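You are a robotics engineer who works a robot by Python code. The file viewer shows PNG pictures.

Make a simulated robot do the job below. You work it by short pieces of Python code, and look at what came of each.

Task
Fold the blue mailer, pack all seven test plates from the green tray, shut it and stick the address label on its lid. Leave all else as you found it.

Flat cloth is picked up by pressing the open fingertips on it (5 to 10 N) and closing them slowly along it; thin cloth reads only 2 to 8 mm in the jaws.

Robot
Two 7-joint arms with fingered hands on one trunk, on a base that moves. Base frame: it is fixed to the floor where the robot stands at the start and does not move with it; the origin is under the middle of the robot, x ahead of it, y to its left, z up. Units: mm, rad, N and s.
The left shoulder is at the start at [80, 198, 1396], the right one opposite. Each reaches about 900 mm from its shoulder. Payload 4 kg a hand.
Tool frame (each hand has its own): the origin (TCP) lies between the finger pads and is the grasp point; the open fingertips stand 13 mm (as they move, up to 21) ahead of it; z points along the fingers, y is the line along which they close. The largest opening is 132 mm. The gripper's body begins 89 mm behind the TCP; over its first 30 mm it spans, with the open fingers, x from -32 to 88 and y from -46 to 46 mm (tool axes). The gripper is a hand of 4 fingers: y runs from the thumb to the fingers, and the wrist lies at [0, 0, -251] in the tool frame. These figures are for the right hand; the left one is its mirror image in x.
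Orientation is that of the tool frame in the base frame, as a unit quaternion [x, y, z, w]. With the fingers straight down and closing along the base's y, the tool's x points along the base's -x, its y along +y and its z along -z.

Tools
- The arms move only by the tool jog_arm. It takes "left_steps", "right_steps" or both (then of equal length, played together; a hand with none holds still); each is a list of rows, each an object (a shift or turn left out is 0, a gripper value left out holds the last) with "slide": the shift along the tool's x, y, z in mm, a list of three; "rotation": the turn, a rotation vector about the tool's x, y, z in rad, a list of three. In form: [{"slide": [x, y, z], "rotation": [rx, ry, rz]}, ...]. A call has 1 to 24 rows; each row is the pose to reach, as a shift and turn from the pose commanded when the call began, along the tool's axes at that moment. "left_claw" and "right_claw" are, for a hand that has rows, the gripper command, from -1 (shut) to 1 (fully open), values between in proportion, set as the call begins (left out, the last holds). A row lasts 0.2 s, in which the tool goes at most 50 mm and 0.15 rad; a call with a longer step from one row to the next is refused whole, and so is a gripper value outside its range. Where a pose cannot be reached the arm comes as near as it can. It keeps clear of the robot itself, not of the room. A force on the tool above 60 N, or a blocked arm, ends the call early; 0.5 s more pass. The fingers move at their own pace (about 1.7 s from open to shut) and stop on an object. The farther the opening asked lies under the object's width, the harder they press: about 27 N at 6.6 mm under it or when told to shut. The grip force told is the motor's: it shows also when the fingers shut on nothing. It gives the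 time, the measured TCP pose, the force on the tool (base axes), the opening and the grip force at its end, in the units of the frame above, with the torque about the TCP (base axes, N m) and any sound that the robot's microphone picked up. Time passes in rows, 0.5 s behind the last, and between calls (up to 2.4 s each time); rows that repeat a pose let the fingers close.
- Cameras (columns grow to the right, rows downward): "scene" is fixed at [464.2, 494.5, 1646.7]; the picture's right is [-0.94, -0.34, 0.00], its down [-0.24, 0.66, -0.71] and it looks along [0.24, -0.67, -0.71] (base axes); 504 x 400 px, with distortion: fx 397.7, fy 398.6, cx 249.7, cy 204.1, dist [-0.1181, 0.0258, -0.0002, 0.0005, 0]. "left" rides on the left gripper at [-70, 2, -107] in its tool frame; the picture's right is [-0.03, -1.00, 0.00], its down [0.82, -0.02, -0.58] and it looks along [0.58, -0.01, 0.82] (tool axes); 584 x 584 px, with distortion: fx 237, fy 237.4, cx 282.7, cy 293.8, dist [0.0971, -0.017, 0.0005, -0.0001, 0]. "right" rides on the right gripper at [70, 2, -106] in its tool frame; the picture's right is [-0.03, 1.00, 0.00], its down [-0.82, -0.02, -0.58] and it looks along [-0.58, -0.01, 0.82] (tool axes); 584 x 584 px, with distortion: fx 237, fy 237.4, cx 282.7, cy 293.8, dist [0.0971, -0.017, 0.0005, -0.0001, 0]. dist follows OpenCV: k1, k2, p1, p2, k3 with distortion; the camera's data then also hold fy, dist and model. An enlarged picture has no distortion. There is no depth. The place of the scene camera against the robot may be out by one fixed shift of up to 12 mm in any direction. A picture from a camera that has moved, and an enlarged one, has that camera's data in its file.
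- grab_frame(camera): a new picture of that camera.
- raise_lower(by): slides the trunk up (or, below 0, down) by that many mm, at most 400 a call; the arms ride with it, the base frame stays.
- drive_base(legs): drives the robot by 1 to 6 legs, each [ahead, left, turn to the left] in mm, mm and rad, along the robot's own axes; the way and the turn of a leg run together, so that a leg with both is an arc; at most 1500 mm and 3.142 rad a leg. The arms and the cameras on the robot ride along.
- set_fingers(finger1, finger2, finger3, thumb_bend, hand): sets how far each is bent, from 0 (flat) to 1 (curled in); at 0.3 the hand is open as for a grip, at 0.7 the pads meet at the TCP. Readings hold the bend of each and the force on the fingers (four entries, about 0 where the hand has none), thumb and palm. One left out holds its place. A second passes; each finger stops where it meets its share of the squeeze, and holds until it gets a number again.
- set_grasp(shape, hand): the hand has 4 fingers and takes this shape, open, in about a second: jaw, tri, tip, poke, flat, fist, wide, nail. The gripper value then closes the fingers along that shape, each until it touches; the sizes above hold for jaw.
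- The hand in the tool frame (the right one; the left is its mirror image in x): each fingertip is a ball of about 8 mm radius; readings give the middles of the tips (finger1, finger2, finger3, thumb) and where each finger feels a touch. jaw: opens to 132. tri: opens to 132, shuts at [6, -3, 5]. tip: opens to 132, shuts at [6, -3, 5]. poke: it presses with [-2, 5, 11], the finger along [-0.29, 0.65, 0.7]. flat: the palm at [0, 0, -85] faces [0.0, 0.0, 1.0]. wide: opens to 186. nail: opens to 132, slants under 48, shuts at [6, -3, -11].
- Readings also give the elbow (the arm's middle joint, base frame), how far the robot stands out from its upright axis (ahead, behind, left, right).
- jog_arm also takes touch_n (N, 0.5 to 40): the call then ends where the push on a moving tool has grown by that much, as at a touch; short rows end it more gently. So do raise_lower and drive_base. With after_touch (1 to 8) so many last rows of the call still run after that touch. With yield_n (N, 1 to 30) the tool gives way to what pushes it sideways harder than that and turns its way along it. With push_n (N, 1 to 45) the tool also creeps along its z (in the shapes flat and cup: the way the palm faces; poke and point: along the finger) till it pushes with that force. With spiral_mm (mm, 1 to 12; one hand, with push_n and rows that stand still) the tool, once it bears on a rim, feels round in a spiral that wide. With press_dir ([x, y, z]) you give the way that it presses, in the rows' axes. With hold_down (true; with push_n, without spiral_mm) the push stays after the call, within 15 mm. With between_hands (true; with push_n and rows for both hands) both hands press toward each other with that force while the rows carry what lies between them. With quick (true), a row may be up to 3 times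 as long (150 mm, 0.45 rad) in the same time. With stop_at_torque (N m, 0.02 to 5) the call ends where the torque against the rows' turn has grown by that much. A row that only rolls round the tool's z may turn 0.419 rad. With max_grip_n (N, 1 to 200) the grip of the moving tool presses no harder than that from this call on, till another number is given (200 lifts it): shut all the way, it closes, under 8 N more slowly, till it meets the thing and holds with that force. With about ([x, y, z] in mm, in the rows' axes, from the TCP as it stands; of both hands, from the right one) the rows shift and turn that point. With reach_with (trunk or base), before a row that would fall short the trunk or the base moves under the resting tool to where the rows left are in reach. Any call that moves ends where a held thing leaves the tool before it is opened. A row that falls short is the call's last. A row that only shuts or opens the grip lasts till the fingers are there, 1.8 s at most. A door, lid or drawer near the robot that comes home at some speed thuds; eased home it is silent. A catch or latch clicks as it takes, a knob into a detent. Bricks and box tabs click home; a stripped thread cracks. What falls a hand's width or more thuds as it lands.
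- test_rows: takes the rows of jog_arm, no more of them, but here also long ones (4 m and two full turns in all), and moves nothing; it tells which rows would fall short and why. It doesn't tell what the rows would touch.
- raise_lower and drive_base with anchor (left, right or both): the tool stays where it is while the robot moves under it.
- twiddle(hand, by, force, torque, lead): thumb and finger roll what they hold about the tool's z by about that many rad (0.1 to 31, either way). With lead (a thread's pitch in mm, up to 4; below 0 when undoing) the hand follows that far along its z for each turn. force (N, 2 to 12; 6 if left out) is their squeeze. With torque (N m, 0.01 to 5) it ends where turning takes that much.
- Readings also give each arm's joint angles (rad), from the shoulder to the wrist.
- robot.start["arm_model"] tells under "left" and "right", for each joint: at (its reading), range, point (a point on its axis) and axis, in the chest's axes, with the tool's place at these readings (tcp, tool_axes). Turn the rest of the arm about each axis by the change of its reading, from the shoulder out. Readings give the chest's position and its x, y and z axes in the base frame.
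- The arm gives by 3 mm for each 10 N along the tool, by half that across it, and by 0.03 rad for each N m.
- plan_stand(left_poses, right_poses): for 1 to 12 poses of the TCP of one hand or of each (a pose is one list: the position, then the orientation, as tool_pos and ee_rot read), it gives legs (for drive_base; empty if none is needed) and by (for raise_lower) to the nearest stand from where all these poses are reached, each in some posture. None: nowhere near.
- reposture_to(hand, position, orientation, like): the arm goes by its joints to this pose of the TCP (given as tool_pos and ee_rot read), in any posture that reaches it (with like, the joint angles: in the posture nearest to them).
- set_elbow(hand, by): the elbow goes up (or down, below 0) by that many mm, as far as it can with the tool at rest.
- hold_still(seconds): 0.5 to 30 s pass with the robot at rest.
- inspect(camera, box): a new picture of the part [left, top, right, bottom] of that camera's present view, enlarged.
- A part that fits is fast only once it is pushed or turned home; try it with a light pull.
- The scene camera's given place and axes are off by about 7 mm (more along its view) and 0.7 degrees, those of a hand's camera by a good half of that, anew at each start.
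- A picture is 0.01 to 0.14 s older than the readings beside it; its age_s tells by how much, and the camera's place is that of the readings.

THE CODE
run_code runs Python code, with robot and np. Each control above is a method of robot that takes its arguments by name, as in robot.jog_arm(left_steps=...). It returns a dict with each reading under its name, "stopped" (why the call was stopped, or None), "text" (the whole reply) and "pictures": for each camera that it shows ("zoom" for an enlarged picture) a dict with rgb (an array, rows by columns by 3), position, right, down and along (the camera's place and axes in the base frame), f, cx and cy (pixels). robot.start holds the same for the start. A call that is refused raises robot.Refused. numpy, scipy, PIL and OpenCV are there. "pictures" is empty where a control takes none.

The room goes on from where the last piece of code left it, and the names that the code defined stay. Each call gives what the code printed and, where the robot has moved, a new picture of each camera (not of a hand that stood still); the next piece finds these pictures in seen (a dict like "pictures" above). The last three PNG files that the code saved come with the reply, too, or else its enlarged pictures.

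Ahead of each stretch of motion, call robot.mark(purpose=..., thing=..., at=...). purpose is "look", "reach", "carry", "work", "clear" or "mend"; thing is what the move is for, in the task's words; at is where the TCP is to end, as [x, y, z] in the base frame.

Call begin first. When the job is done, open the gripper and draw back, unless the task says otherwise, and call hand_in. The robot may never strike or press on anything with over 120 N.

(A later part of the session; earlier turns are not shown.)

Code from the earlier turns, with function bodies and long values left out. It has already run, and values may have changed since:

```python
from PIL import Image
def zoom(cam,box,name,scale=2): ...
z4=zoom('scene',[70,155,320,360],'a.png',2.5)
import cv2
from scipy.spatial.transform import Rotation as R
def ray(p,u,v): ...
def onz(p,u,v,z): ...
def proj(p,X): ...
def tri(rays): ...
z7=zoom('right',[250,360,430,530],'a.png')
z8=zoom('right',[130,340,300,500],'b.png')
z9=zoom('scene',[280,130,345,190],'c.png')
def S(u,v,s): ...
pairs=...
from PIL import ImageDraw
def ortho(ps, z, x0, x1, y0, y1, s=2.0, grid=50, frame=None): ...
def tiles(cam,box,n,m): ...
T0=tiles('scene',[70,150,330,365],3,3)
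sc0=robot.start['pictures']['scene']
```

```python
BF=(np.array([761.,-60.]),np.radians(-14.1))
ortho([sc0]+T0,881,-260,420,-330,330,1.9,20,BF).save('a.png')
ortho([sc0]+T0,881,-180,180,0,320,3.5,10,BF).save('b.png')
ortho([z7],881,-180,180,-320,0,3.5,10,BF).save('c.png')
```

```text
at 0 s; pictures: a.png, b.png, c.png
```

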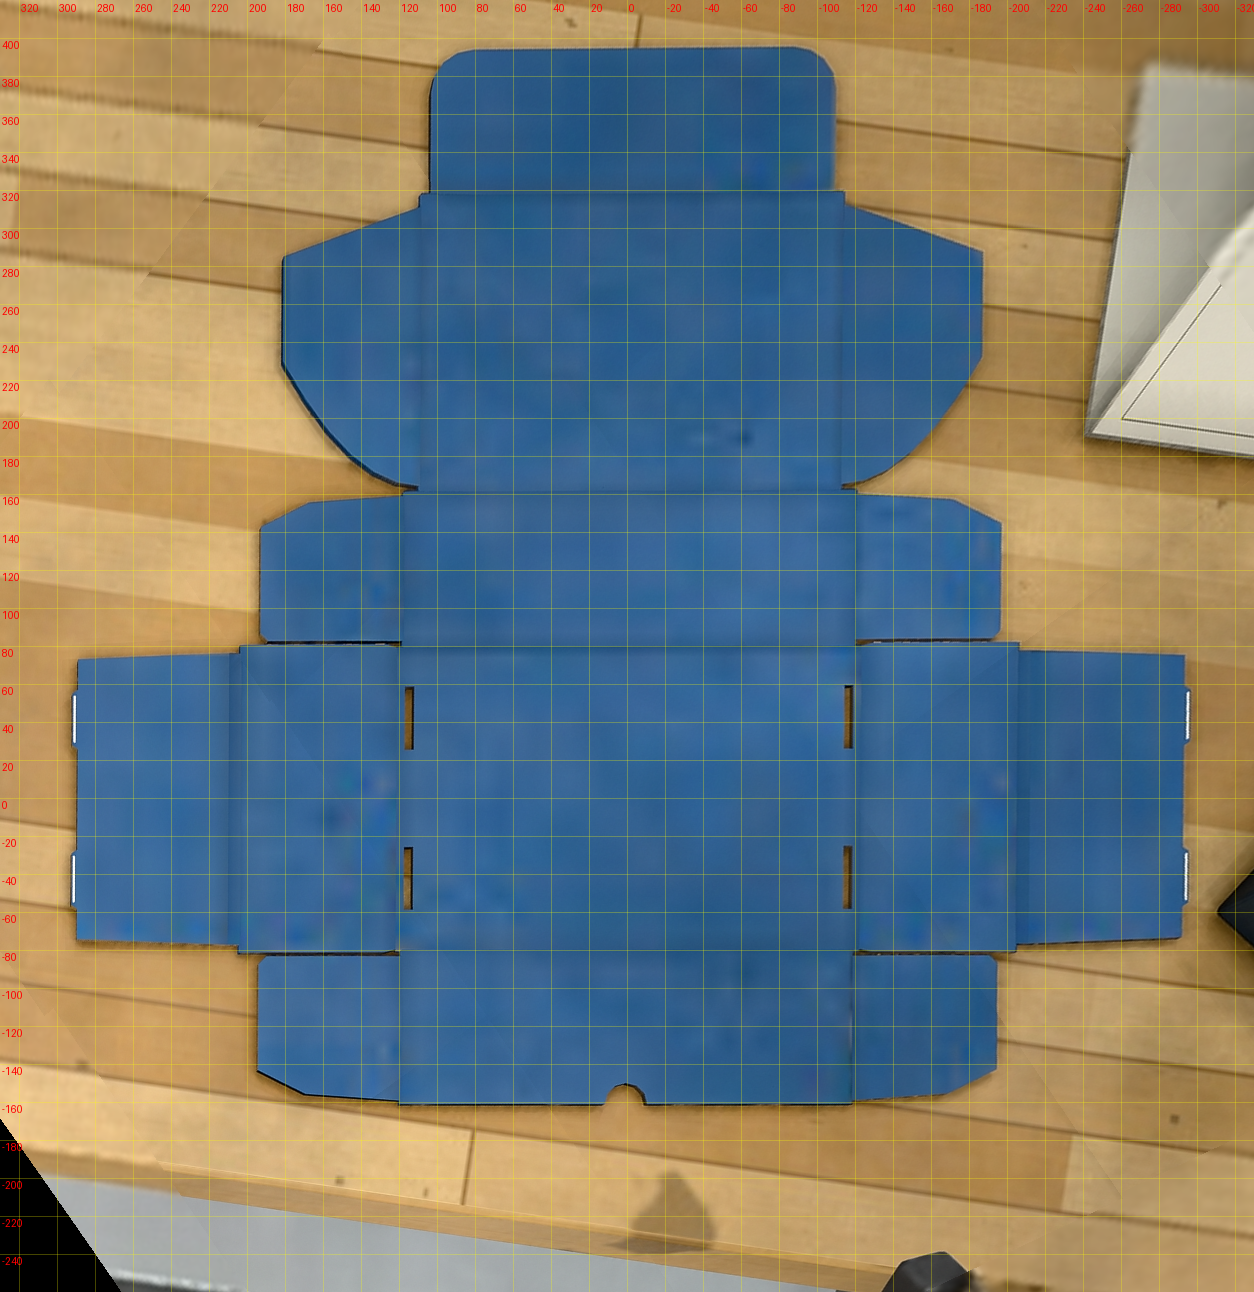

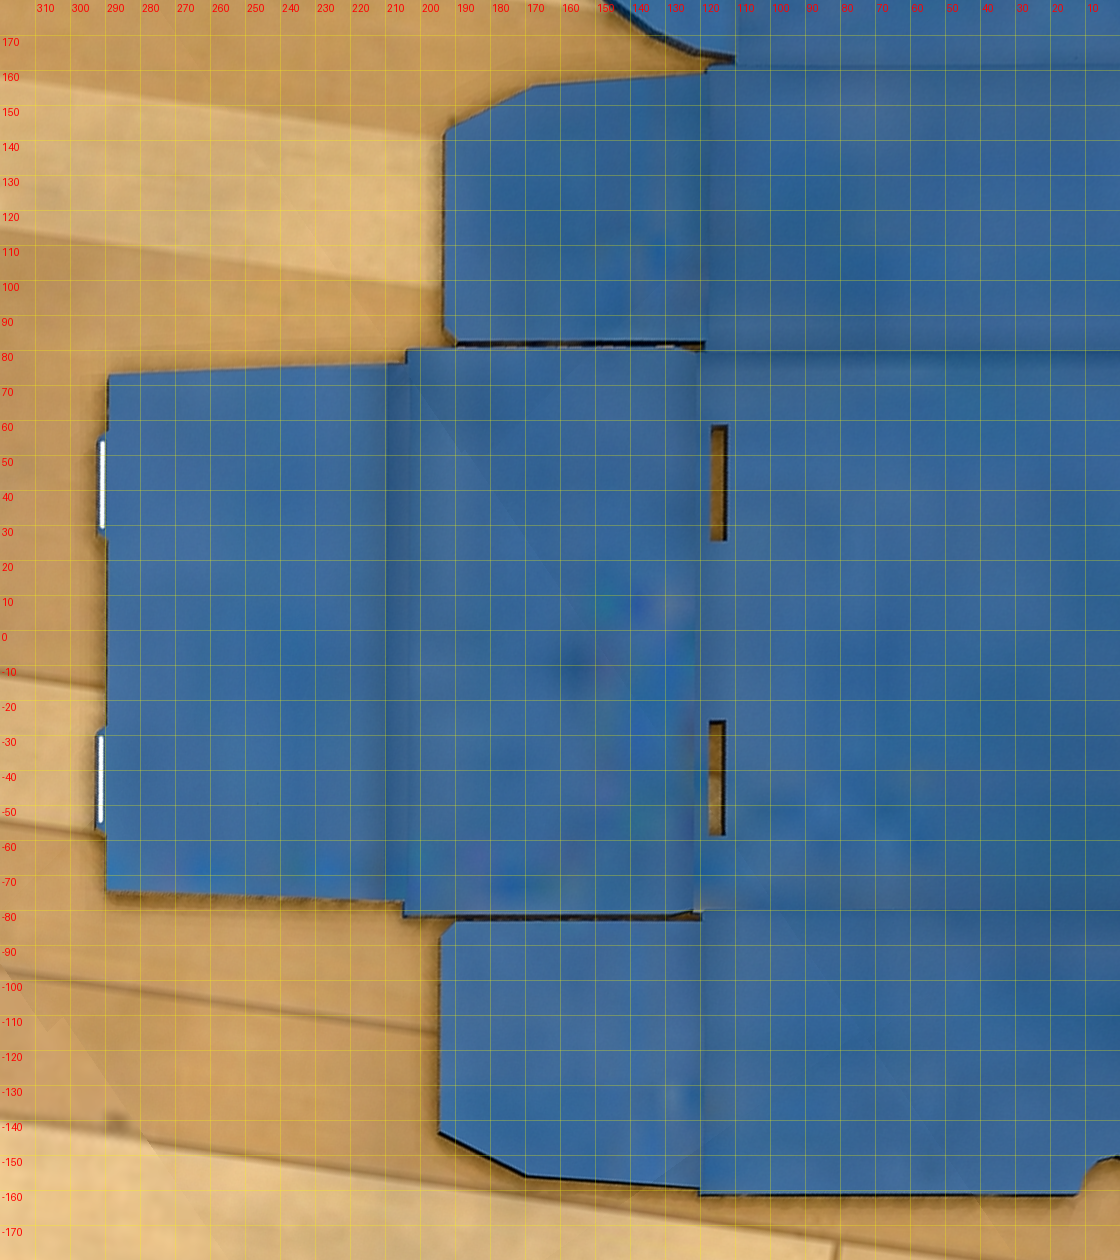

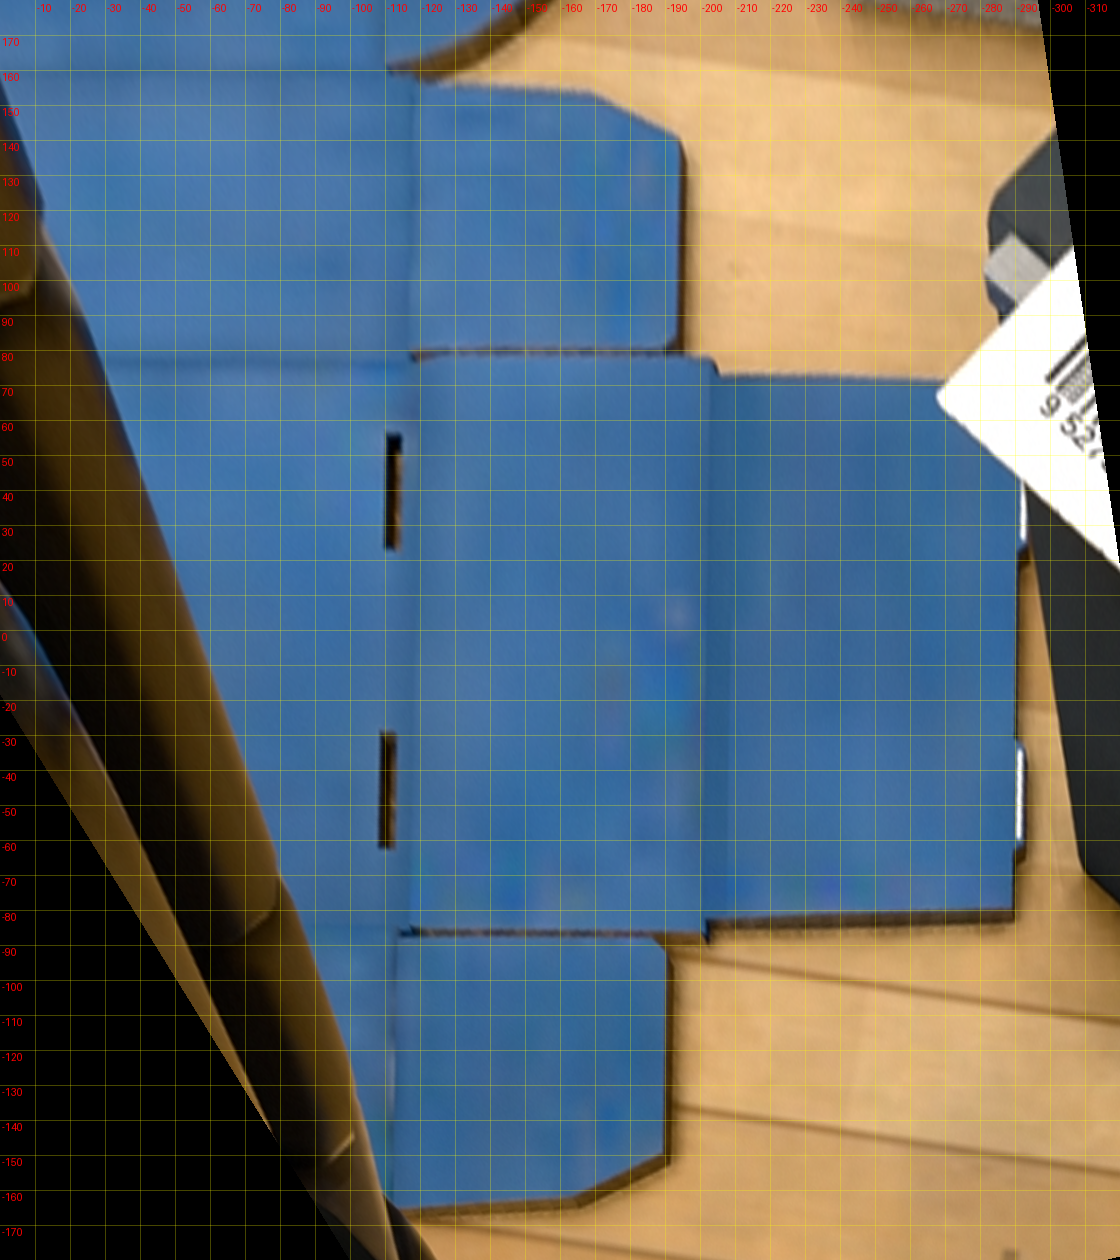

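```python
za=zoom('scene',[335,275,405,350],'a.png')
zb=zoom('left',[0,200,190,390],'b.png')
zc=zoom('scene',[320,220,440,350],'c.png')
```

```text
at 0 s; pictures: a.png, b.png, c.png
```

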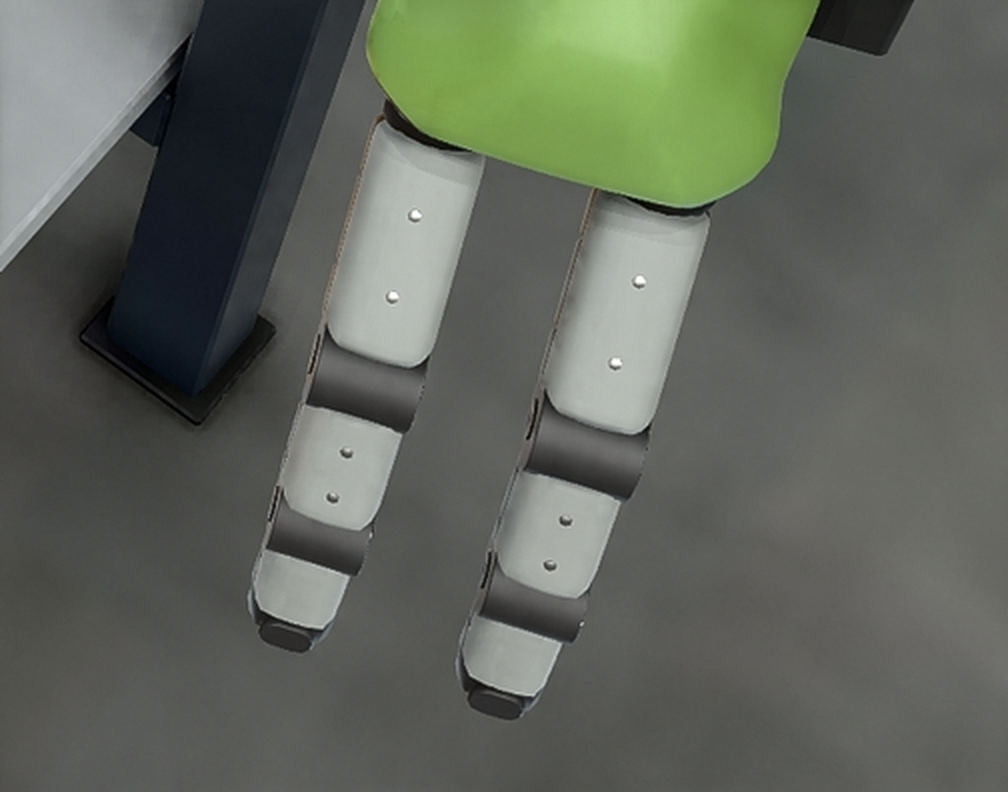

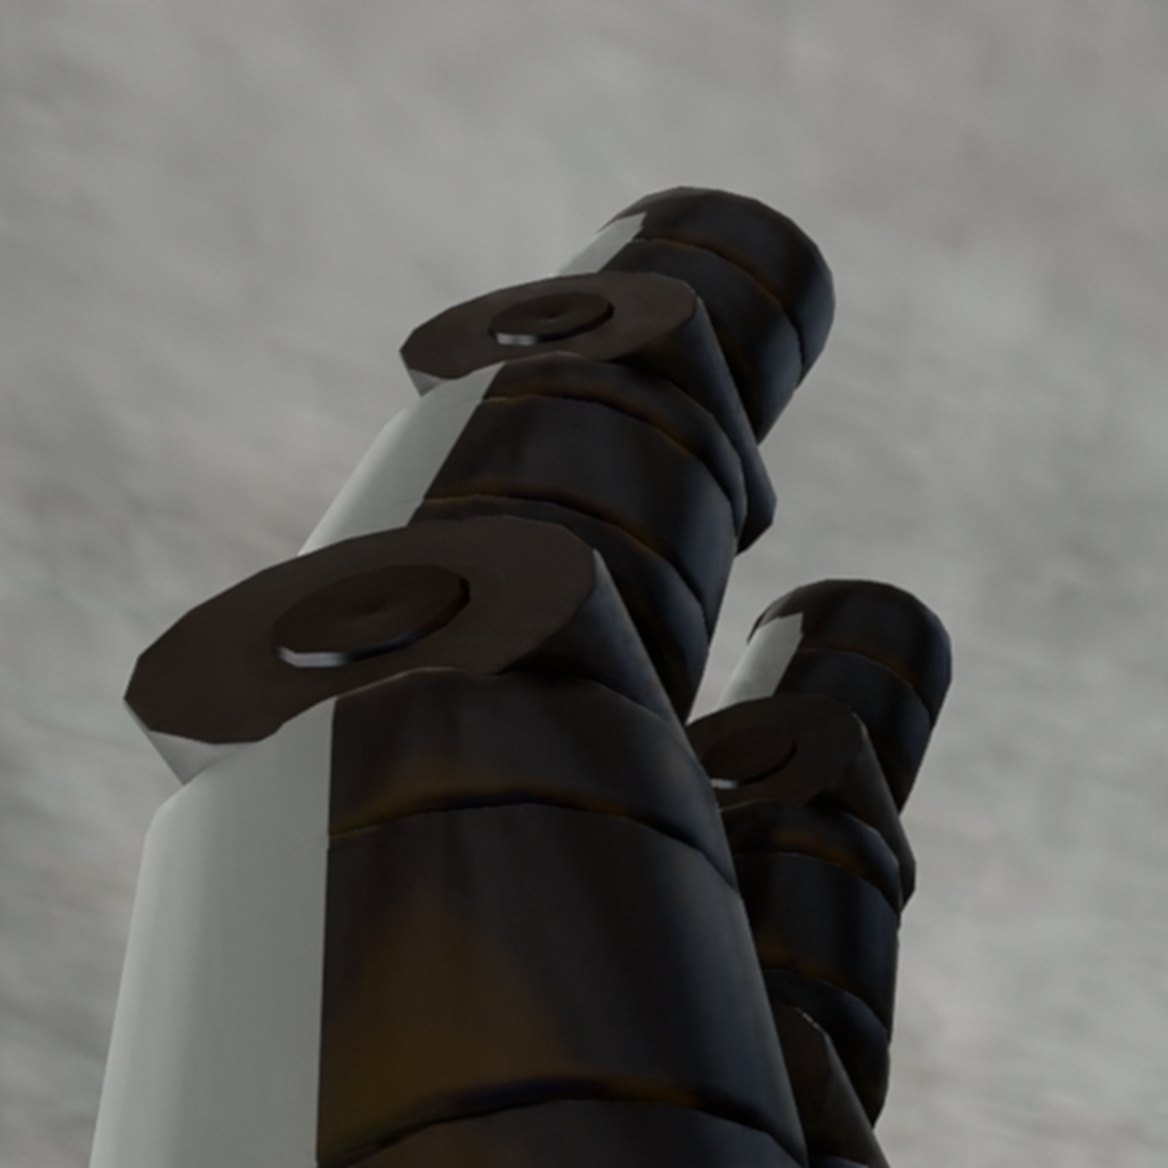

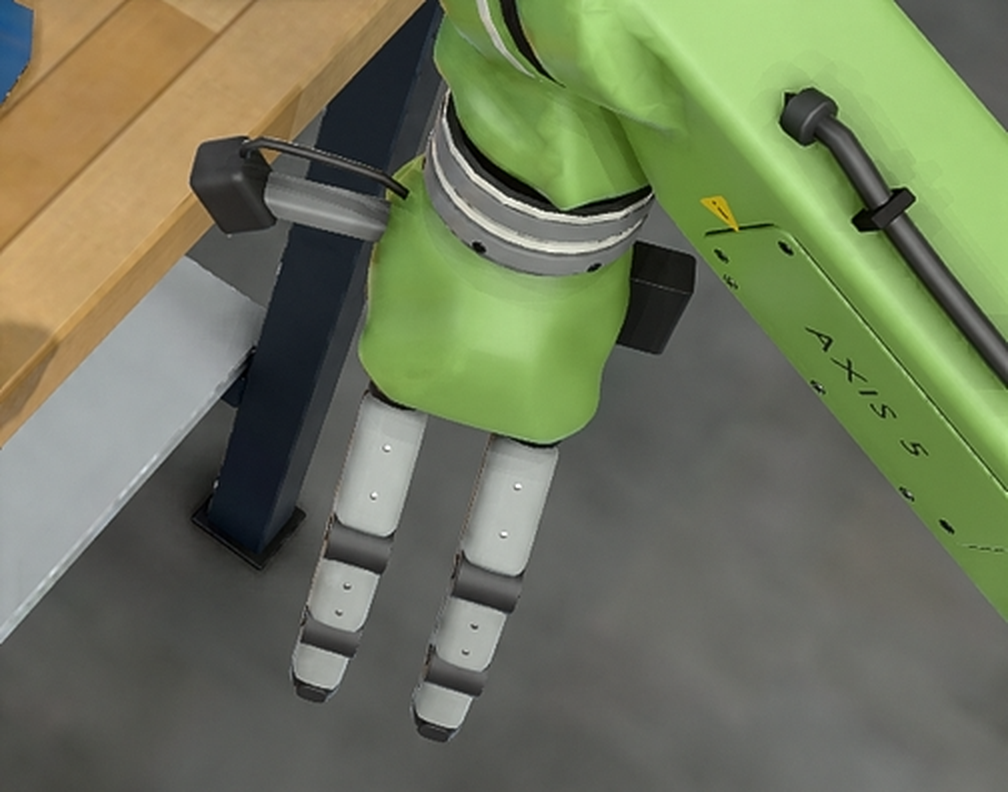

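```python
import time
def B2W(p,F=None):
    o,a=F if F is not None else BF
    p=np.array(p,float);c,s=np.cos(a),np.sin(a)
    return np.stack([o[0]+c*p[...,0]-s*p[...,1],o[1]+s*p[...,0]+c*p[...,1],p[...,2]+ZT],-1)
def W2B(p,F=None):
    o,a=F if F is not None else BF
    p=np.array(p,float);c,s=np.cos(a),np.sin(a);x=p[...,0]-o[0];y=p[...,1]-o[1]
    return np.stack([c*x+s*y,-s*x+c*y,p[...,2]-ZT],-1)
ZT=879.
rc=robot.start['pictures']['right'];lc=robot.start['pictures']['left']
print('table edge right cam',[onz(rc,u,v,ZT).round() for u,v in [(2,157),(250,245),(380,293)]])
print('table edge left cam',[onz(lc,u,v,ZT).round() for u,v in [(410,2),(582,125)]])
print('legs',onz(rc,225,150,0).round(),onz(lc,432,148,0).round())
print('base', [onz(lc,u,v,250).round() for u,v in [(290,208),(233,250),(350,250)]],[onz(rc,u,v,250).round() for u,v in [(380,84),(315,10)]])
print(tri([ray(lc,257,231),ray(rc,472,25)]),tri([ray(lc,327,232),ray(rc,356,37)]))
zd=zoom('right',[90,120,290,300],'a.png',1.5)
ze=zoom('left',[380,0,584,200],'b.png',1.5)
```

```text
table edge right cam [array([ 296., -513.,  879.]), array([ 365., -341.,  879.]), array([ 425., -205.,  879.])]
table edge left cam [array([507., -26., 879.]), array([ 452., -160.,  879.])]
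legs [ 362. -531.    0.] [ 372. -524.    0.]
base [array([222.,  12., 250.]), array([ 61., 224., 250.]), array([  71., -223.,  250.])] [array([215., -55., 250.]), array([  90., -230.,  250.])]
(array([130.74531847, 131.67190428, 239.63778151]), [np.float64(3.70952878063569), np.float64(3.7095287806355985)]) (array([ 132.40993116, -128.59111862,  234.74632992]), [np.float64(2.2346488045922333), np.float64(2.2346488045922386)])
at 0 s; pictures: a.png, b.png
```

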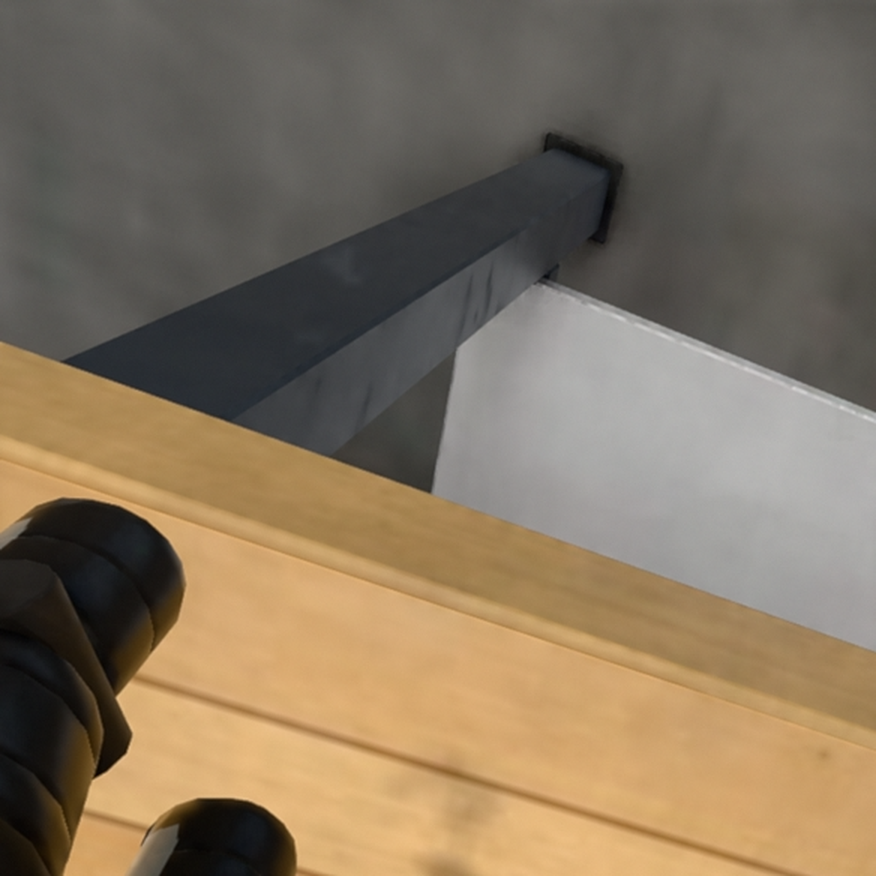

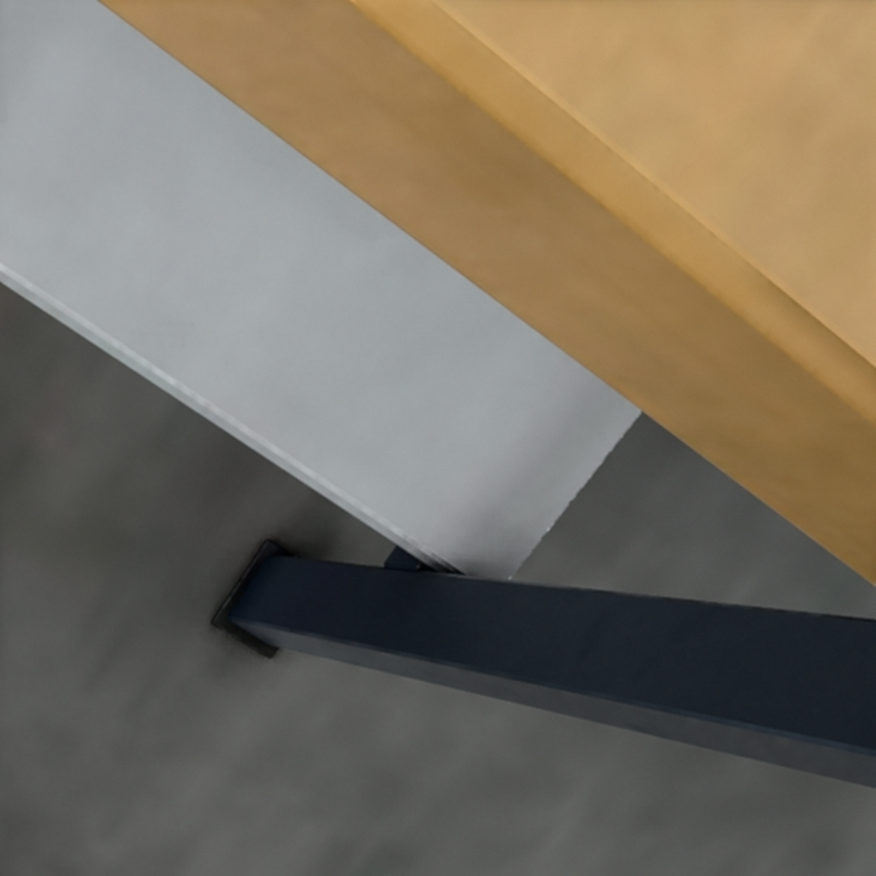

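```python
from scipy.optimize import least_squares
AM=robot.start['arm_model']
def rod(a,t):
    K=np.array([[0,-a[2],a[1]],[a[2],0,-a[0]],[-a[1],a[0],0]]);return np.eye(3)+np.sin(t)*K+(1-np.cos(t))*K@K
MOD={h:dict(at=np.array(AM[h]['at']),rg=np.array(AM[h]['range']),pt=np.array(AM[h]['point']),ax=np.array(AM[h]['axis'])/np.linalg.norm(AM[h]['axis'],axis=1)[:,None],tcp=np.array(AM[h]['tcp']),Rt=np.array(AM[h]['tool_axes']).T) for h in('left','right')}
def fk(h,q):
    m=MOD[h];Rm=np.eye(3);t=np.zeros(3);pts=[];axs=[]
    for i in range(7):
        pts.append(Rm@m['pt'][i]+t);axs.append(Rm@m['ax'][i])
        Ri=rod(m['ax'][i],q[i]-m['at'][i]);t=Rm@(m['pt'][i]-Ri@m['pt'][i])+t;Rm=Rm@Ri
    return Rm@m['tcp']+t,Rm@m['Rt'],np.array(pts),np.array(axs)
def ik(h,p,Rd,q0,it=60,margin=0.02):
    m=MOD[h];q=np.array(q0,float);lo=m['rg'][:,0]+margin;hi=m['rg'][:,1]-margin
    for k in range(it):
        P,Rc,pts,axs=fk(h,q)
        e=np.r_[(p-P)/250,R.from_matrix(Rd@Rc.T).as_rotvec()]
        if np.linalg.norm(e)<1e-3:break
        J=np.vstack([np.cross(axs,P-pts).T/250,axs.T])
        free=np.ones(7,bool)
        for _ in range(3):
            Jf=J*free;dq=Jf.T@np.linalg.solve(Jf@Jf.T+1e-3*np.eye(6),e)
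            bad=((q<=lo+1e-9)&(dq<0))|((q>=hi-1e-9)&(dq>0))
            if not bad.any():break
            free&=~bad
        n=np.abs(dq).max()
        if n>.3:dq*=.3/n
        q=np.clip(q+dq,lo,hi)
    return q,np.linalg.norm(e[:3])*250,np.linalg.norm(e[3:])
def Rz(a):return R.from_euler('z',a).as_matrix()
def ori(z,y):
    z=np.array(z,float);z/=np.linalg.norm(z);y=np.array(y,float);y=y-z*(y@z);y/=np.linalg.norm(y)
    return np.stack([np.cross(y,z),y,z],1)
def reach(h,pb,Rb,stand,zc=1396.5,q0=None):
    # stand=(u,v,heading) in box frame
    p=Rz(-stand[2])@(np.array(pb,float)-np.array([stand[0],stand[1],zc-ZT]));Rd=Rz(-stand[2])@Rb
    q0=robot.start[h+'_joint angles'] if q0 is None else q0
    best=None
    for j7 in (q0[6],0,-2,2):
        qq=np.array(q0,float);qq[6]=j7
        q,e,a=ik(h,p,Rd,qq)
        if best is None or e+250*a<best[1]+250*best[2]-1:best=(q,e,a)
        if e<1 and a<.01:break
    return best
s45=np.sqrt(.5)
tests={
 'R scoop front y up':('right',[-165,-40,20],ori([1,0,-1],[1,0,1])),
 'R scoop front y dn':('right',[-165,-40,20],ori([1,0,-1],[-1,0,-1])),
 'L hold y left':('left',[0,60,15],ori([0,0,-1],[0,1,0])),
 'L hold y fwd':('left',[0,60,15],ori([0,0,-1],[1,0,0])),
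 'L hold y back':('left',[0,60,15],ori([0,0,-1],[-1,0,0])),
 'L hold y right':('left',[0,60,15],ori([0,0,-1],[0,-1,0])),
 'R backear y left':('right',[120,-195,15],ori([0,0,-1],[0,1,0])),
 'R backear scoop':('right',[120,-195,15],ori([0,1,-1],[0,1,1])),
 'L backear scoop':('left',[120,195,15],ori([0,-1,-1],[0,-1,1])),
 'L backear scoop2':('left',[120,195,15],ori([0,-1,-1],[0,1,-1])),
 'R side scoop':('right',[0,-290,15],ori([0,1,-1],[0,1,1])),
 'L side scoop':('left',[0,290,15],ori([0,-1,-1],[0,1,-1])),
 'R wing':('right',[250,-185,15],ori([.3,1,-1],[0,1,1])),
}
for stand,zc in [((-500,0,0),1396),((-440,0,0),1396),((-500,0,0),1300)]:
    print(stand,zc)
    for k,(h,p,Rb) in tests.items():
        q,e,a=reach(h,p,Rb,stand,zc);pts=fk(h,q)[2]
        print(' ',k,q.round(2),round(e),round(a,2),'elbow h',round(pts[3][2]+zc-ZT))
```

```text
(-500, 0, 0) 1396
  R scoop front y up [-1.11 -0.8   0.53  1.86  1.98  1.5  -2.36] 0 0.0 elbow h 229
  R scoop front y dn [-1.11 -0.62  0.22  2.05  1.97  1.55  0.73] 0 0.0 elbow h 212
  L hold y left [-0.32  0.12  0.44  1.26  2.31  2.29 -2.09] 0 0.0 elbow h 227
  L hold y fwd [-0.32  0.33 -0.02  1.56  2.24  2.39  2.56] 0 0.0 elbow h 210
  L hold y back [-0.32  0.26  0.13  1.47  2.25  2.37 -0.57] 0 0.0 elbow h 213
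  L hold y right [-0.32  0.38 -0.11  1.6   2.23  2.4   0.98] 0 0.0 elbow h 209
  R backear y left [-0.    0.6   0.13  0.92  2.47  2.02  0.9 ] 0 0.0 elbow h 278
  R backear scoop [ 0.28  0.78 -0.22  1.08  2.84  2.38  0.47] 56 0.19 elbow h 274
  L backear scoop [ 0.31  0.96 -0.15  0.43  1.32 -1.87 -1.43] 8 0.01 elbow h 330
  L backear scoop2 [ 0.29  0.78 -0.31  1.2   2.84  2.46 -2.69] 71 0.14 elbow h 265
  R side scoop [ 0.57  0.56 -0.09  1.06  2.84  2.5   0.13] 0 0.0 elbow h 242
  L side scoop [ 0.56  0.55 -0.1   1.09  2.84  2.5  -2.98] 2 0.02 elbow h 239
  R wing [ 0.14  0.83 -0.13  1.06  2.84  2.08  0.86] 110 0.41 elbow h 297
(-440, 0, 0) 1396
  R scoop front y up [-1.45 -0.87  0.55  1.87  1.81  1.78 -2.2 ] 0 0.0 elbow h 238
  R scoop front y dn [-1.45 -0.68  0.23  2.07  1.78  1.84  0.88] 0 0.0 elbow h 221
  L hold y left [-0.37 -0.1   0.52  1.45  2.24  2.38 -2.1 ] 0 0.0 elbow h 211
  L hold y fwd [-0.37  0.17 -0.02  1.78  2.15  2.51  2.51] 0 0.0 elbow h 191
  L hold y back [-0.37  0.07  0.17  1.68  2.17  2.48 -0.61] 0 0.0 elbow h 195
  L hold y right [-0.37  0.2  -0.08  1.82  2.14  2.52  0.94] 0 0.0 elbow h 190
  R backear y left [-0.    0.31  0.29  1.18  2.35  2.22  0.78] 0 0.0 elbow h 239
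  R backear scoop [ 0.33  0.64 -0.23  1.24  2.84  2.48  0.39] 33 0.12 elbow h 243
  L backear scoop [ 0.35  0.42  0.74  0.06  1.33 -1.89 -1.45] 0 0.0 elbow h 331
  L backear scoop2 [ 0.33  0.64 -0.26  1.28  2.84  2.5  -2.76] 37 0.11 elbow h 240
  R side scoop [ 0.64  0.14  0.46  0.96  2.69  2.66 -0.04] 0 0.0 elbow h 232
  L side scoop [ 0.64  0.36 -0.05  1.32  2.56  2.84  2.98] 1 0.01 elbow h 211
  R wing [ 0.18  0.9  -0.43  1.28  2.84  2.16  0.78] 77 0.37 elbow h 279
(-500, 0, 0) 1300
  R scoop front y up [-1.11 -0.98  0.84  1.97  1.92  1.73 -2.61] 0 0.0 elbow h 157
  R scoop front y dn [-1.11 -0.74  0.47  2.2   1.88  1.84  0.42] 0 0.0 elbow h 126
  L hold y left [-0.32 -0.01  0.89  1.12  2.03  2.65 -2.36] 0 0.0 elbow h 174
  L hold y fwd [-0.32  0.09  0.66  1.3   1.86  2.84  2.18] 0 0.0 elbow h 156
  L hold y back [-0.32  0.09  0.66  1.3   1.87  2.84 -0.96] 0 0.0 elbow h 156
  L hold y right [-0.32  0.09  0.66  1.3   1.87  2.84  0.61] 0 0.0 elbow h 156
  R backear y left [-0.    0.55  0.35  1.    2.2   2.44  0.63] 0 0.0 elbow h 201
  R backear scoop [0.3  0.71 0.06 0.99 2.84 2.55 0.44] 25 0.07 elbow h 198
  L backear scoop [ 0.31  0.66  0.66  0.06  1.42 -2.03 -1.24] 0 0.0 elbow h 284
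  L backear scoop2 [ 0.3   0.85 -0.24  1.16  2.84  2.57 -2.7 ] 24 0.08 elbow h 193
  R side scoop [0.57 0.19 0.83 0.64 2.66 2.76 0.01] 0 0.0 elbow h 200
  L side scoop [ 0.56  0.14  1.13  0.27  2.84  2.5  -2.98] 2 0.02 elbow h 239
  R wing [ 0.2   0.88 -0.13  1.17  2.84  2.36  0.75] 104 0.26 elbow h 217
at 0 s; pictures: none, as the robot has not moved
```

```python
from scipy.spatial.transform import Slerp
ST=dict(robot.start)
LOG=[]
def upd(r):
    for k,v in r.items():
        if k not in('pictures',): ST[k]=v
    LOG.append({k:v for k,v in r.items() if k!='pictures'})
    return r
def pose(h):
    return np.array(ST[h+'_tool_pos'],float),R.from_quat(ST[h+'_ee_rot']).as_matrix()
def poseB(h):
    p,Rm=pose(h);return W2B(p),Rz(-BF[1])@Rm
def tipsB(h):
    p,Rm=poseB(h);return p+np.array(ST[h+'_fingertips'])@Rm.T
def toW(pb,Rb): return B2W(pb),Rz(BF[1])@Rb
def down(yaw): # tool z down, tool y at yaw (deg) from +u
    a=np.radians(yaw);return ori([0,0,-1],[np.cos(a),np.sin(a),0])
def dense(start,wps,n=400):
    P=[start[0]];Q=[start[1]]
    for p,Rm in wps:
        p0,R0=P[-1],Q[-1];rv=R.from_matrix(R0.T@Rm).as_rotvec()
        k=max(1,int(max(np.linalg.norm(p-p0)/2,np.linalg.norm(rv)/0.006)))
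        for t in np.arange(1,k+1)/k:
            P.append(p0+(p-p0)*t);Q.append(R0@R.from_rotvec(rv*t).as_matrix())
    return np.array(P),np.array(Q)
def cost(P,Q,step,rstep):
    dp=np.linalg.norm(np.diff(P,axis=0),axis=1)/step
    dr=R.from_matrix(np.einsum('nji,njk->nik',Q[:-1],Q[1:])).magnitude()/rstep
    return np.r_[0,np.cumsum(np.maximum(dp,dr)+1e-9)]
def mkrows(h,poses):
    p0,R0=pose(h)
    return [dict(slide=[float(x) for x in (R0.T@(p-p0)).round(2)],rotation=[float(x) for x in R.from_matrix(R0.T@Rm).as_rotvec().round(4)]) for p,Rm in poses]
def plan(paths,step=40,rstep=.13,n=None,ease=True):
    D={};N=1
    for h,w in paths.items():
        P,Q=dense(pose(h),w);c=cost(P,Q,step,rstep);D[h]=(P,Q,c);N=max(N,int(np.ceil(c[-1]-1e-3)))
    if ease and N>2:
        wts=np.r_[.5,np.ones(N-1),.5]
    else: wts=np.ones(N)
    if n: wts=np.ones(max(n,N))
    ts=np.cumsum(wts)/wts.sum()
    out={}
    for h,(P,Q,c) in D.items():
        o=[]
        for t in ts:
            x=t*c[-1];i=min(len(c)-1,max(1,int(np.searchsorted(c,x))));f=(x-c[i-1])/(c[i]-c[i-1])
            o.append((P[i-1]+(P[i]-P[i-1])*f,Q[i] if f>.5 else Q[i-1]))
        o[-1]=(P[-1],Q[-1]);out[h]=o
    return out
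def show(r=None,hands=('left','right')):
    if r is not None:
        t=r['text'];print('stopped:',r['stopped'],'| t',r.get('time'))
        for line in t.split('\n'):
            k=line.split(':')[0]
            if not(k.startswith('left_') or k.startswith('right_') or k in('time','stands out','chest position','chest axes','trunk travel left (down, up)','robot x, y, heading')) and line.strip(): print('  >',line)
    for h in hands:
        p,Rm=poseB(h)
        print(h,'B',p.round(1),'z',Rm[:,2].round(2),'y',Rm[:,1].round(2),'F',(Rz(-BF[1])@ST[h+'_force']).round(1),'open',ST[h+'_opening'],'ff',ST[h+'_finger forces'],'q',np.round(ST[h+'_joint angles'],2))
def run(out,hold=0,test=False,**kw):
    N=len(next(iter(out.values())))
    out={h:o+[o[-1]]*hold for h,o in out.items()};N+=hold
    nch=int(np.ceil(N/24));sz=int(np.ceil(N/nch))
    if test:
        idx=sorted(set(np.linspace(0,N-1,min(N,24)).round().astype(int)))
        r=robot.test_rows(**{h+'_steps':mkrows(h,[o[i] for i in idx]) for h,o in out.items()});print('TEST',N,'rows:',r['text'][:900]);return r
    for i in range(0,N,sz):
        r=upd(robot.jog_arm(**{h+'_steps':mkrows(h,o[i:i+sz]) for h,o in out.items()},**kw))
        if r['stopped']:break
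    return r
def go(left=None,right=None,step=40,rstep=.13,n=None,hold=0,test=False,world=False,ease=True,quiet=False,**kw):
    paths={h:[(np.array(p,float),Rm) if world else toW(p,Rm) for p,Rm in w] for h,w in(('left',left),('right',right)) if w}
    r=run(plan(paths,step,rstep,n,ease),hold,test,**kw)
    if not test and not quiet: show(r,tuple(paths))
    return r
def mark(purpose,thing,pb,world=False):
    robot.mark(purpose=purpose,thing=thing,at=[float(x) for x in (np.array(pb) if world else B2W(pb)).round()])
for stand in [(-440,0,0),(-480,0,0)]:
    for k,(h,p,Rb) in {'R front':('right',[-175,-60,15],down(24)),'R front up':('right',[-175,-60,120],down(24)),'R end':('right',[-50,-60,75],down(24)),'L':('left',[15,60,15],down(180)),'R ear':('right',[120,-205,15],down(114))}.items():
        q,e,a=reach(h,p,Rb,stand);pts=fk(h,q)[2]
        print(stand,k,q.round(2),round(e),round(a,2),'elbow',(pts[3]+[0,0,1396-ZT]).round())
go(left=[([495,60,1010],down(180))],right=[([295,-60,1000],down(24))],world=True,test=True)
print(onz(lc,290,283,250))
```

```text
(-440, 0, 0) R front [-0.63 -0.31  0.02  2.24  2.12  2.55  2.34] 0 0.0 elbow [  26. -236.  186.]
(-440, 0, 0) R front up [-0.63 -0.91  1.16  1.8   1.86  2.84  2.08] 0 0.0 elbow [  34. -230.  260.]
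(-440, 0, 0) R end [-0.41 -0.28  0.69  1.64  1.87  2.83  1.87] 0 0.0 elbow [ 127. -176.  216.]
(-440, 0, 0) L [-0.35  0.12  0.16  1.63  2.19  2.46 -0.6 ] 0 0.0 elbow [173. 163. 199.]
(-440, 0, 0) R ear [0.02 0.26 0.4  1.1  2.37 2.19 0.36] 0 0.0 elbow [ 254. -200.  245.]
(-480, 0, 0) R front [-0.54 -0.22  0.04  2.14  2.1   2.58  2.22] 0 0.0 elbow [  52. -213.  182.]
(-480, 0, 0) R front up [-0.54 -0.81  1.21  1.65  1.87  2.84  1.99] 0 0.0 elbow [  60. -209.  261.]
(-480, 0, 0) R end [-0.37 -0.11  0.59  1.57  1.89  2.81  1.84] 0 0.0 elbow [ 162. -165.  218.]
(-480, 0, 0) L [-0.32  0.25  0.13  1.49  2.25  2.38 -0.57] 0 0.0 elbow [208. 155. 211.]
(-480, 0, 0) R ear [0.02 0.46 0.29 0.94 2.44 2.08 0.43] 0 0.0 elbow [ 293. -200.  267.]
TEST 14 rows: right hand would fall short: row 2, 3, 4, 5, 6, 7, 8, 9, 10, 11, 12, 13, 14 (row 2: the arm would meet the robot's body; short by 9.0 mm and 0.035 rad; another posture of the arm reaches the last pose; with reach_with the robot looks for a place from which the rows are in reach)
left fingertips at the last pose, as now bent (base frame): [[421.0, 78.0, 1005.0], [421.0, 42.0, 1005.0], [569.0, 42.0, 1006.0], [569.0, 78.0, 1006.0]]
right fingertips at the last pose, as now bent (base frame): [[354.0, -12.0, 995.0], [369.0, -45.0, 995.0], [233.0, -105.0, 995.0], [219.0, -73.0, 995.0]]
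[-82.93398464  -0.99556999 250.        ]
at 0 s; pictures: scene
```

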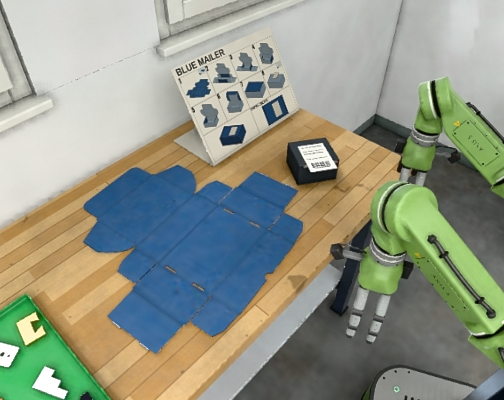

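```python
def tilt(Rm,axis,deg): return R.from_rotvec(np.array(axis,float)/np.linalg.norm(axis)*np.radians(deg)).as_matrix()@Rm
for nm,w in {'a':[([350,-90,985],down(24))],'b':[([380,-100,975],down(24))],'c':[([340,-70,975],tilt(down(24),[0,1,0],-10))],'d':[([380,-250,975],down(60)),([330,-60,960],down(24)),([330,-60,895],down(24))]}.items():
    print(nm);go(right=w,world=True,test=True)
go(left=[([520,70,990],down(180))],world=True,test=True)
```

```text
a
TEST 10 rows: right hand would fall short: row 2, 3, 4, 5, 6, 7, 8, 9, 10 (row 2: the arm would meet the robot's body; short by 3.0 mm and 0.017 rad; another posture of the arm reaches the last pose; with reach_with the robot looks for a place from which the rows are in reach)
right fingertips at the last pose, as now bent (base frame): [[409.0, -42.0, 980.0], [424.0, -75.0, 980.0], [288.0, -135.0, 980.0], [274.0, -103.0, 980.0]]
b
TEST 10 rows: right hand would fall short: row 4, 5, 6, 7, 8, 9, 10 (row 4: the arm would meet the robot's body; short by 22.0 mm and 0.122 rad; another posture of the arm reaches the last pose; with reach_with the robot looks for a place from which the rows are in reach)
right fingertips at the last pose, as now bent (base frame): [[439.0, -52.0, 970.0], [454.0, -85.0, 970.0], [318.0, -145.0, 970.0], [304.0, -113.0, 970.0]]
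c
TEST 10 rows: every row is in reach
right fingertips at the last pose, as now bent (base frame): [[399.0, -22.0, 980.0], [413.0, -55.0, 983.0], [280.0, -115.0, 959.0], [266.0, -83.0, 957.0]]
d
TEST 12 rows: every row is in reach
right fingertips at the last pose, as now bent (base frame): [[389.0, -12.0, 890.0], [404.0, -45.0, 890.0], [268.0, -105.0, 890.0], [254.0, -73.0, 890.0]]
TEST 14 rows: every row is in reach
left fingertips at the last pose, as now bent (base frame): [[446.0, 88.0, 985.0], [446.0, 52.0, 985.0], [594.0, 52.0, 986.0], [594.0, 88.0, 986.0]]
at 0 s; pictures: scene
```

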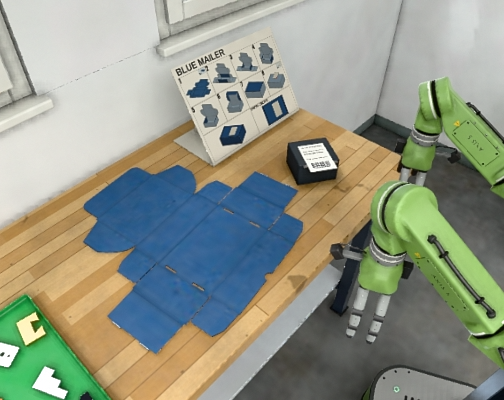

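```python
mark('reach','blue mailer front wall',[-175,-60,96])
r=upd(robot.set_grasp(shape='poke',hand='right'));print(r['right_fingertips'],r['right_bend'],r['right_opening'])
go(left=[([505,60,990],down(180))],right=[([325,-65,975],tilt(down(24),[0,1,0],-10))],world=True,left_claw=0.29)
print(ST['right_fingertips'],ST['left_fingertips'],ST['chest position'])
```

```text
[[17.9, 10.4, -31.5], [-17.8, 9.0, -30.7], [-17.6, -9.4, -31.1], [0.7, 2.3, 5.6]] [0.81, 0.81, 0.81, 0.32] 0.0
stopped: None | t 3.7
  > right hand out of reach, approached as far as the arm can: row 5 (row 5: the arm would meet the robot's body; short by 16.0 mm and 0.07 rad)
  > left joints allow a turn about the tool's z of: [1.571, -4.887]
  > right joints allow a turn about the tool's z of: [2.443, 0.0]
left B [-350.9   22.1  110. ] z [-0.  0. -1.] y [-0.71  0.71  0.  ] F [ 0.2 -0.3  0.5] open 84.0 ff [0.0, 0.1, 0.1, 0.0, 0.0, 0.1] q [-0.41 -0.36  1.14  1.22  2.02  2.66 -1.74]
right B [-368.1 -276.6  103.4] z [ 0.04  0.03 -1.  ] y [0.08 1.   0.03] F [-0.1 -0.1  1.3] open 0.0 ff [0.0, 0.0, 0.0, 0.1, 0.1, 0.0] q [ 0.19 -0.69  0.92  1.87  1.9   2.83  0.45]
[[17.8, 10.9, -33.6], [-18.7, 10.4, -33.4], [-17.4, -10.2, -33.6], [0.4, 0.0, 5.7]] [[-18.0, 49.7, 5.1], [18.7, 49.6, 5.3], [17.7, -50.0, 4.6], [-17.4, -51.0, 6.4]] [1.6, 0.1, 1398.0]
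at 4 s; pictures: scene, right, left
```

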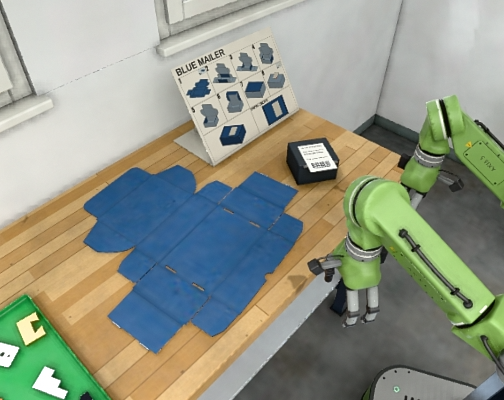

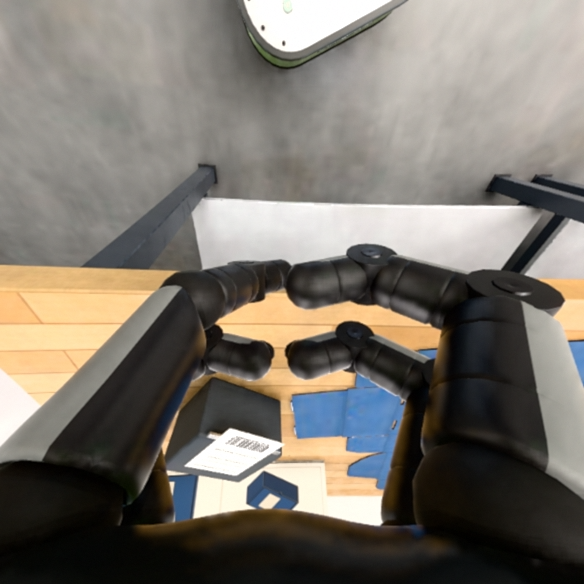

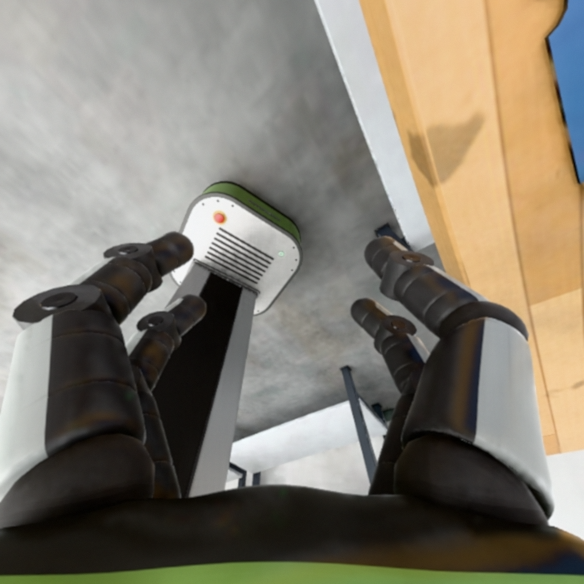

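```python
za=zoom('left',[0,190,230,420],'a.png',1.5)
zb=zoom('right',[150,200,400,420],'b.png',2)
zc=zoom('scene',[315,265,400,340],'c.png')
def camT(h,p):
    P,Rm=pose(h);q=dict(p);q['position']=Rm.T@(p['position']-P)
    for k in('right','down','along'):q[k]=Rm.T@p[k]
    return q
def onx(p,u,v,x):
    o,d=ray(p,u,v);return o+d*(x-o[0])/d[0]
lT=camT('left',seen['left']);rT=camT('right',seen['right'])
print(lT['position'],lT['along'],rT['position'],rT['along'])
print('tips proj L',proj(lT,ST['left_fingertips']).round(),'R',proj(rT,ST['right_fingertips']).round())
Rp,Rr=pose('right')
go(left=[([505,60,990],down(180))],right=[(Rp+[10,30,-10],tilt(Rr,[0,1,0],-12)),([330,-65,970],tilt(down(24),[0,1,0],-12))],world=True,test=True)
```

```text
[ -71.86980182    2.42112793 -105.852207  ] [ 0.57726554 -0.01623451  0.81643309] [  69.65724693    1.90835107 -107.1970902 ] [-0.57886389 -0.01529852  0.81528034]
tips proj L [[185. 252.]
 [199. 309.]
 [367. 311.]
 [384. 256.]] R [[310. 292.]
 [306. 356.]
 [262. 356.]
 [283. 278.]]
TEST 9 rows: every row is in reach
left fingertips at the last pose, as now bent (base frame): [[456.0, 79.0, 984.0], [456.0, 43.0, 985.0], [556.0, 43.0, 985.0], [556.0, 79.0, 984.0]]
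right fingertips at the last pose, as now bent (base frame): [[325.0, -45.0, 1004.0], [339.0, -77.0, 1007.0], [319.0, -86.0, 1003.0], [330.0, -66.0, 966.0]]
at 4 s; pictures: scene, a.png, b.png, c.png
```

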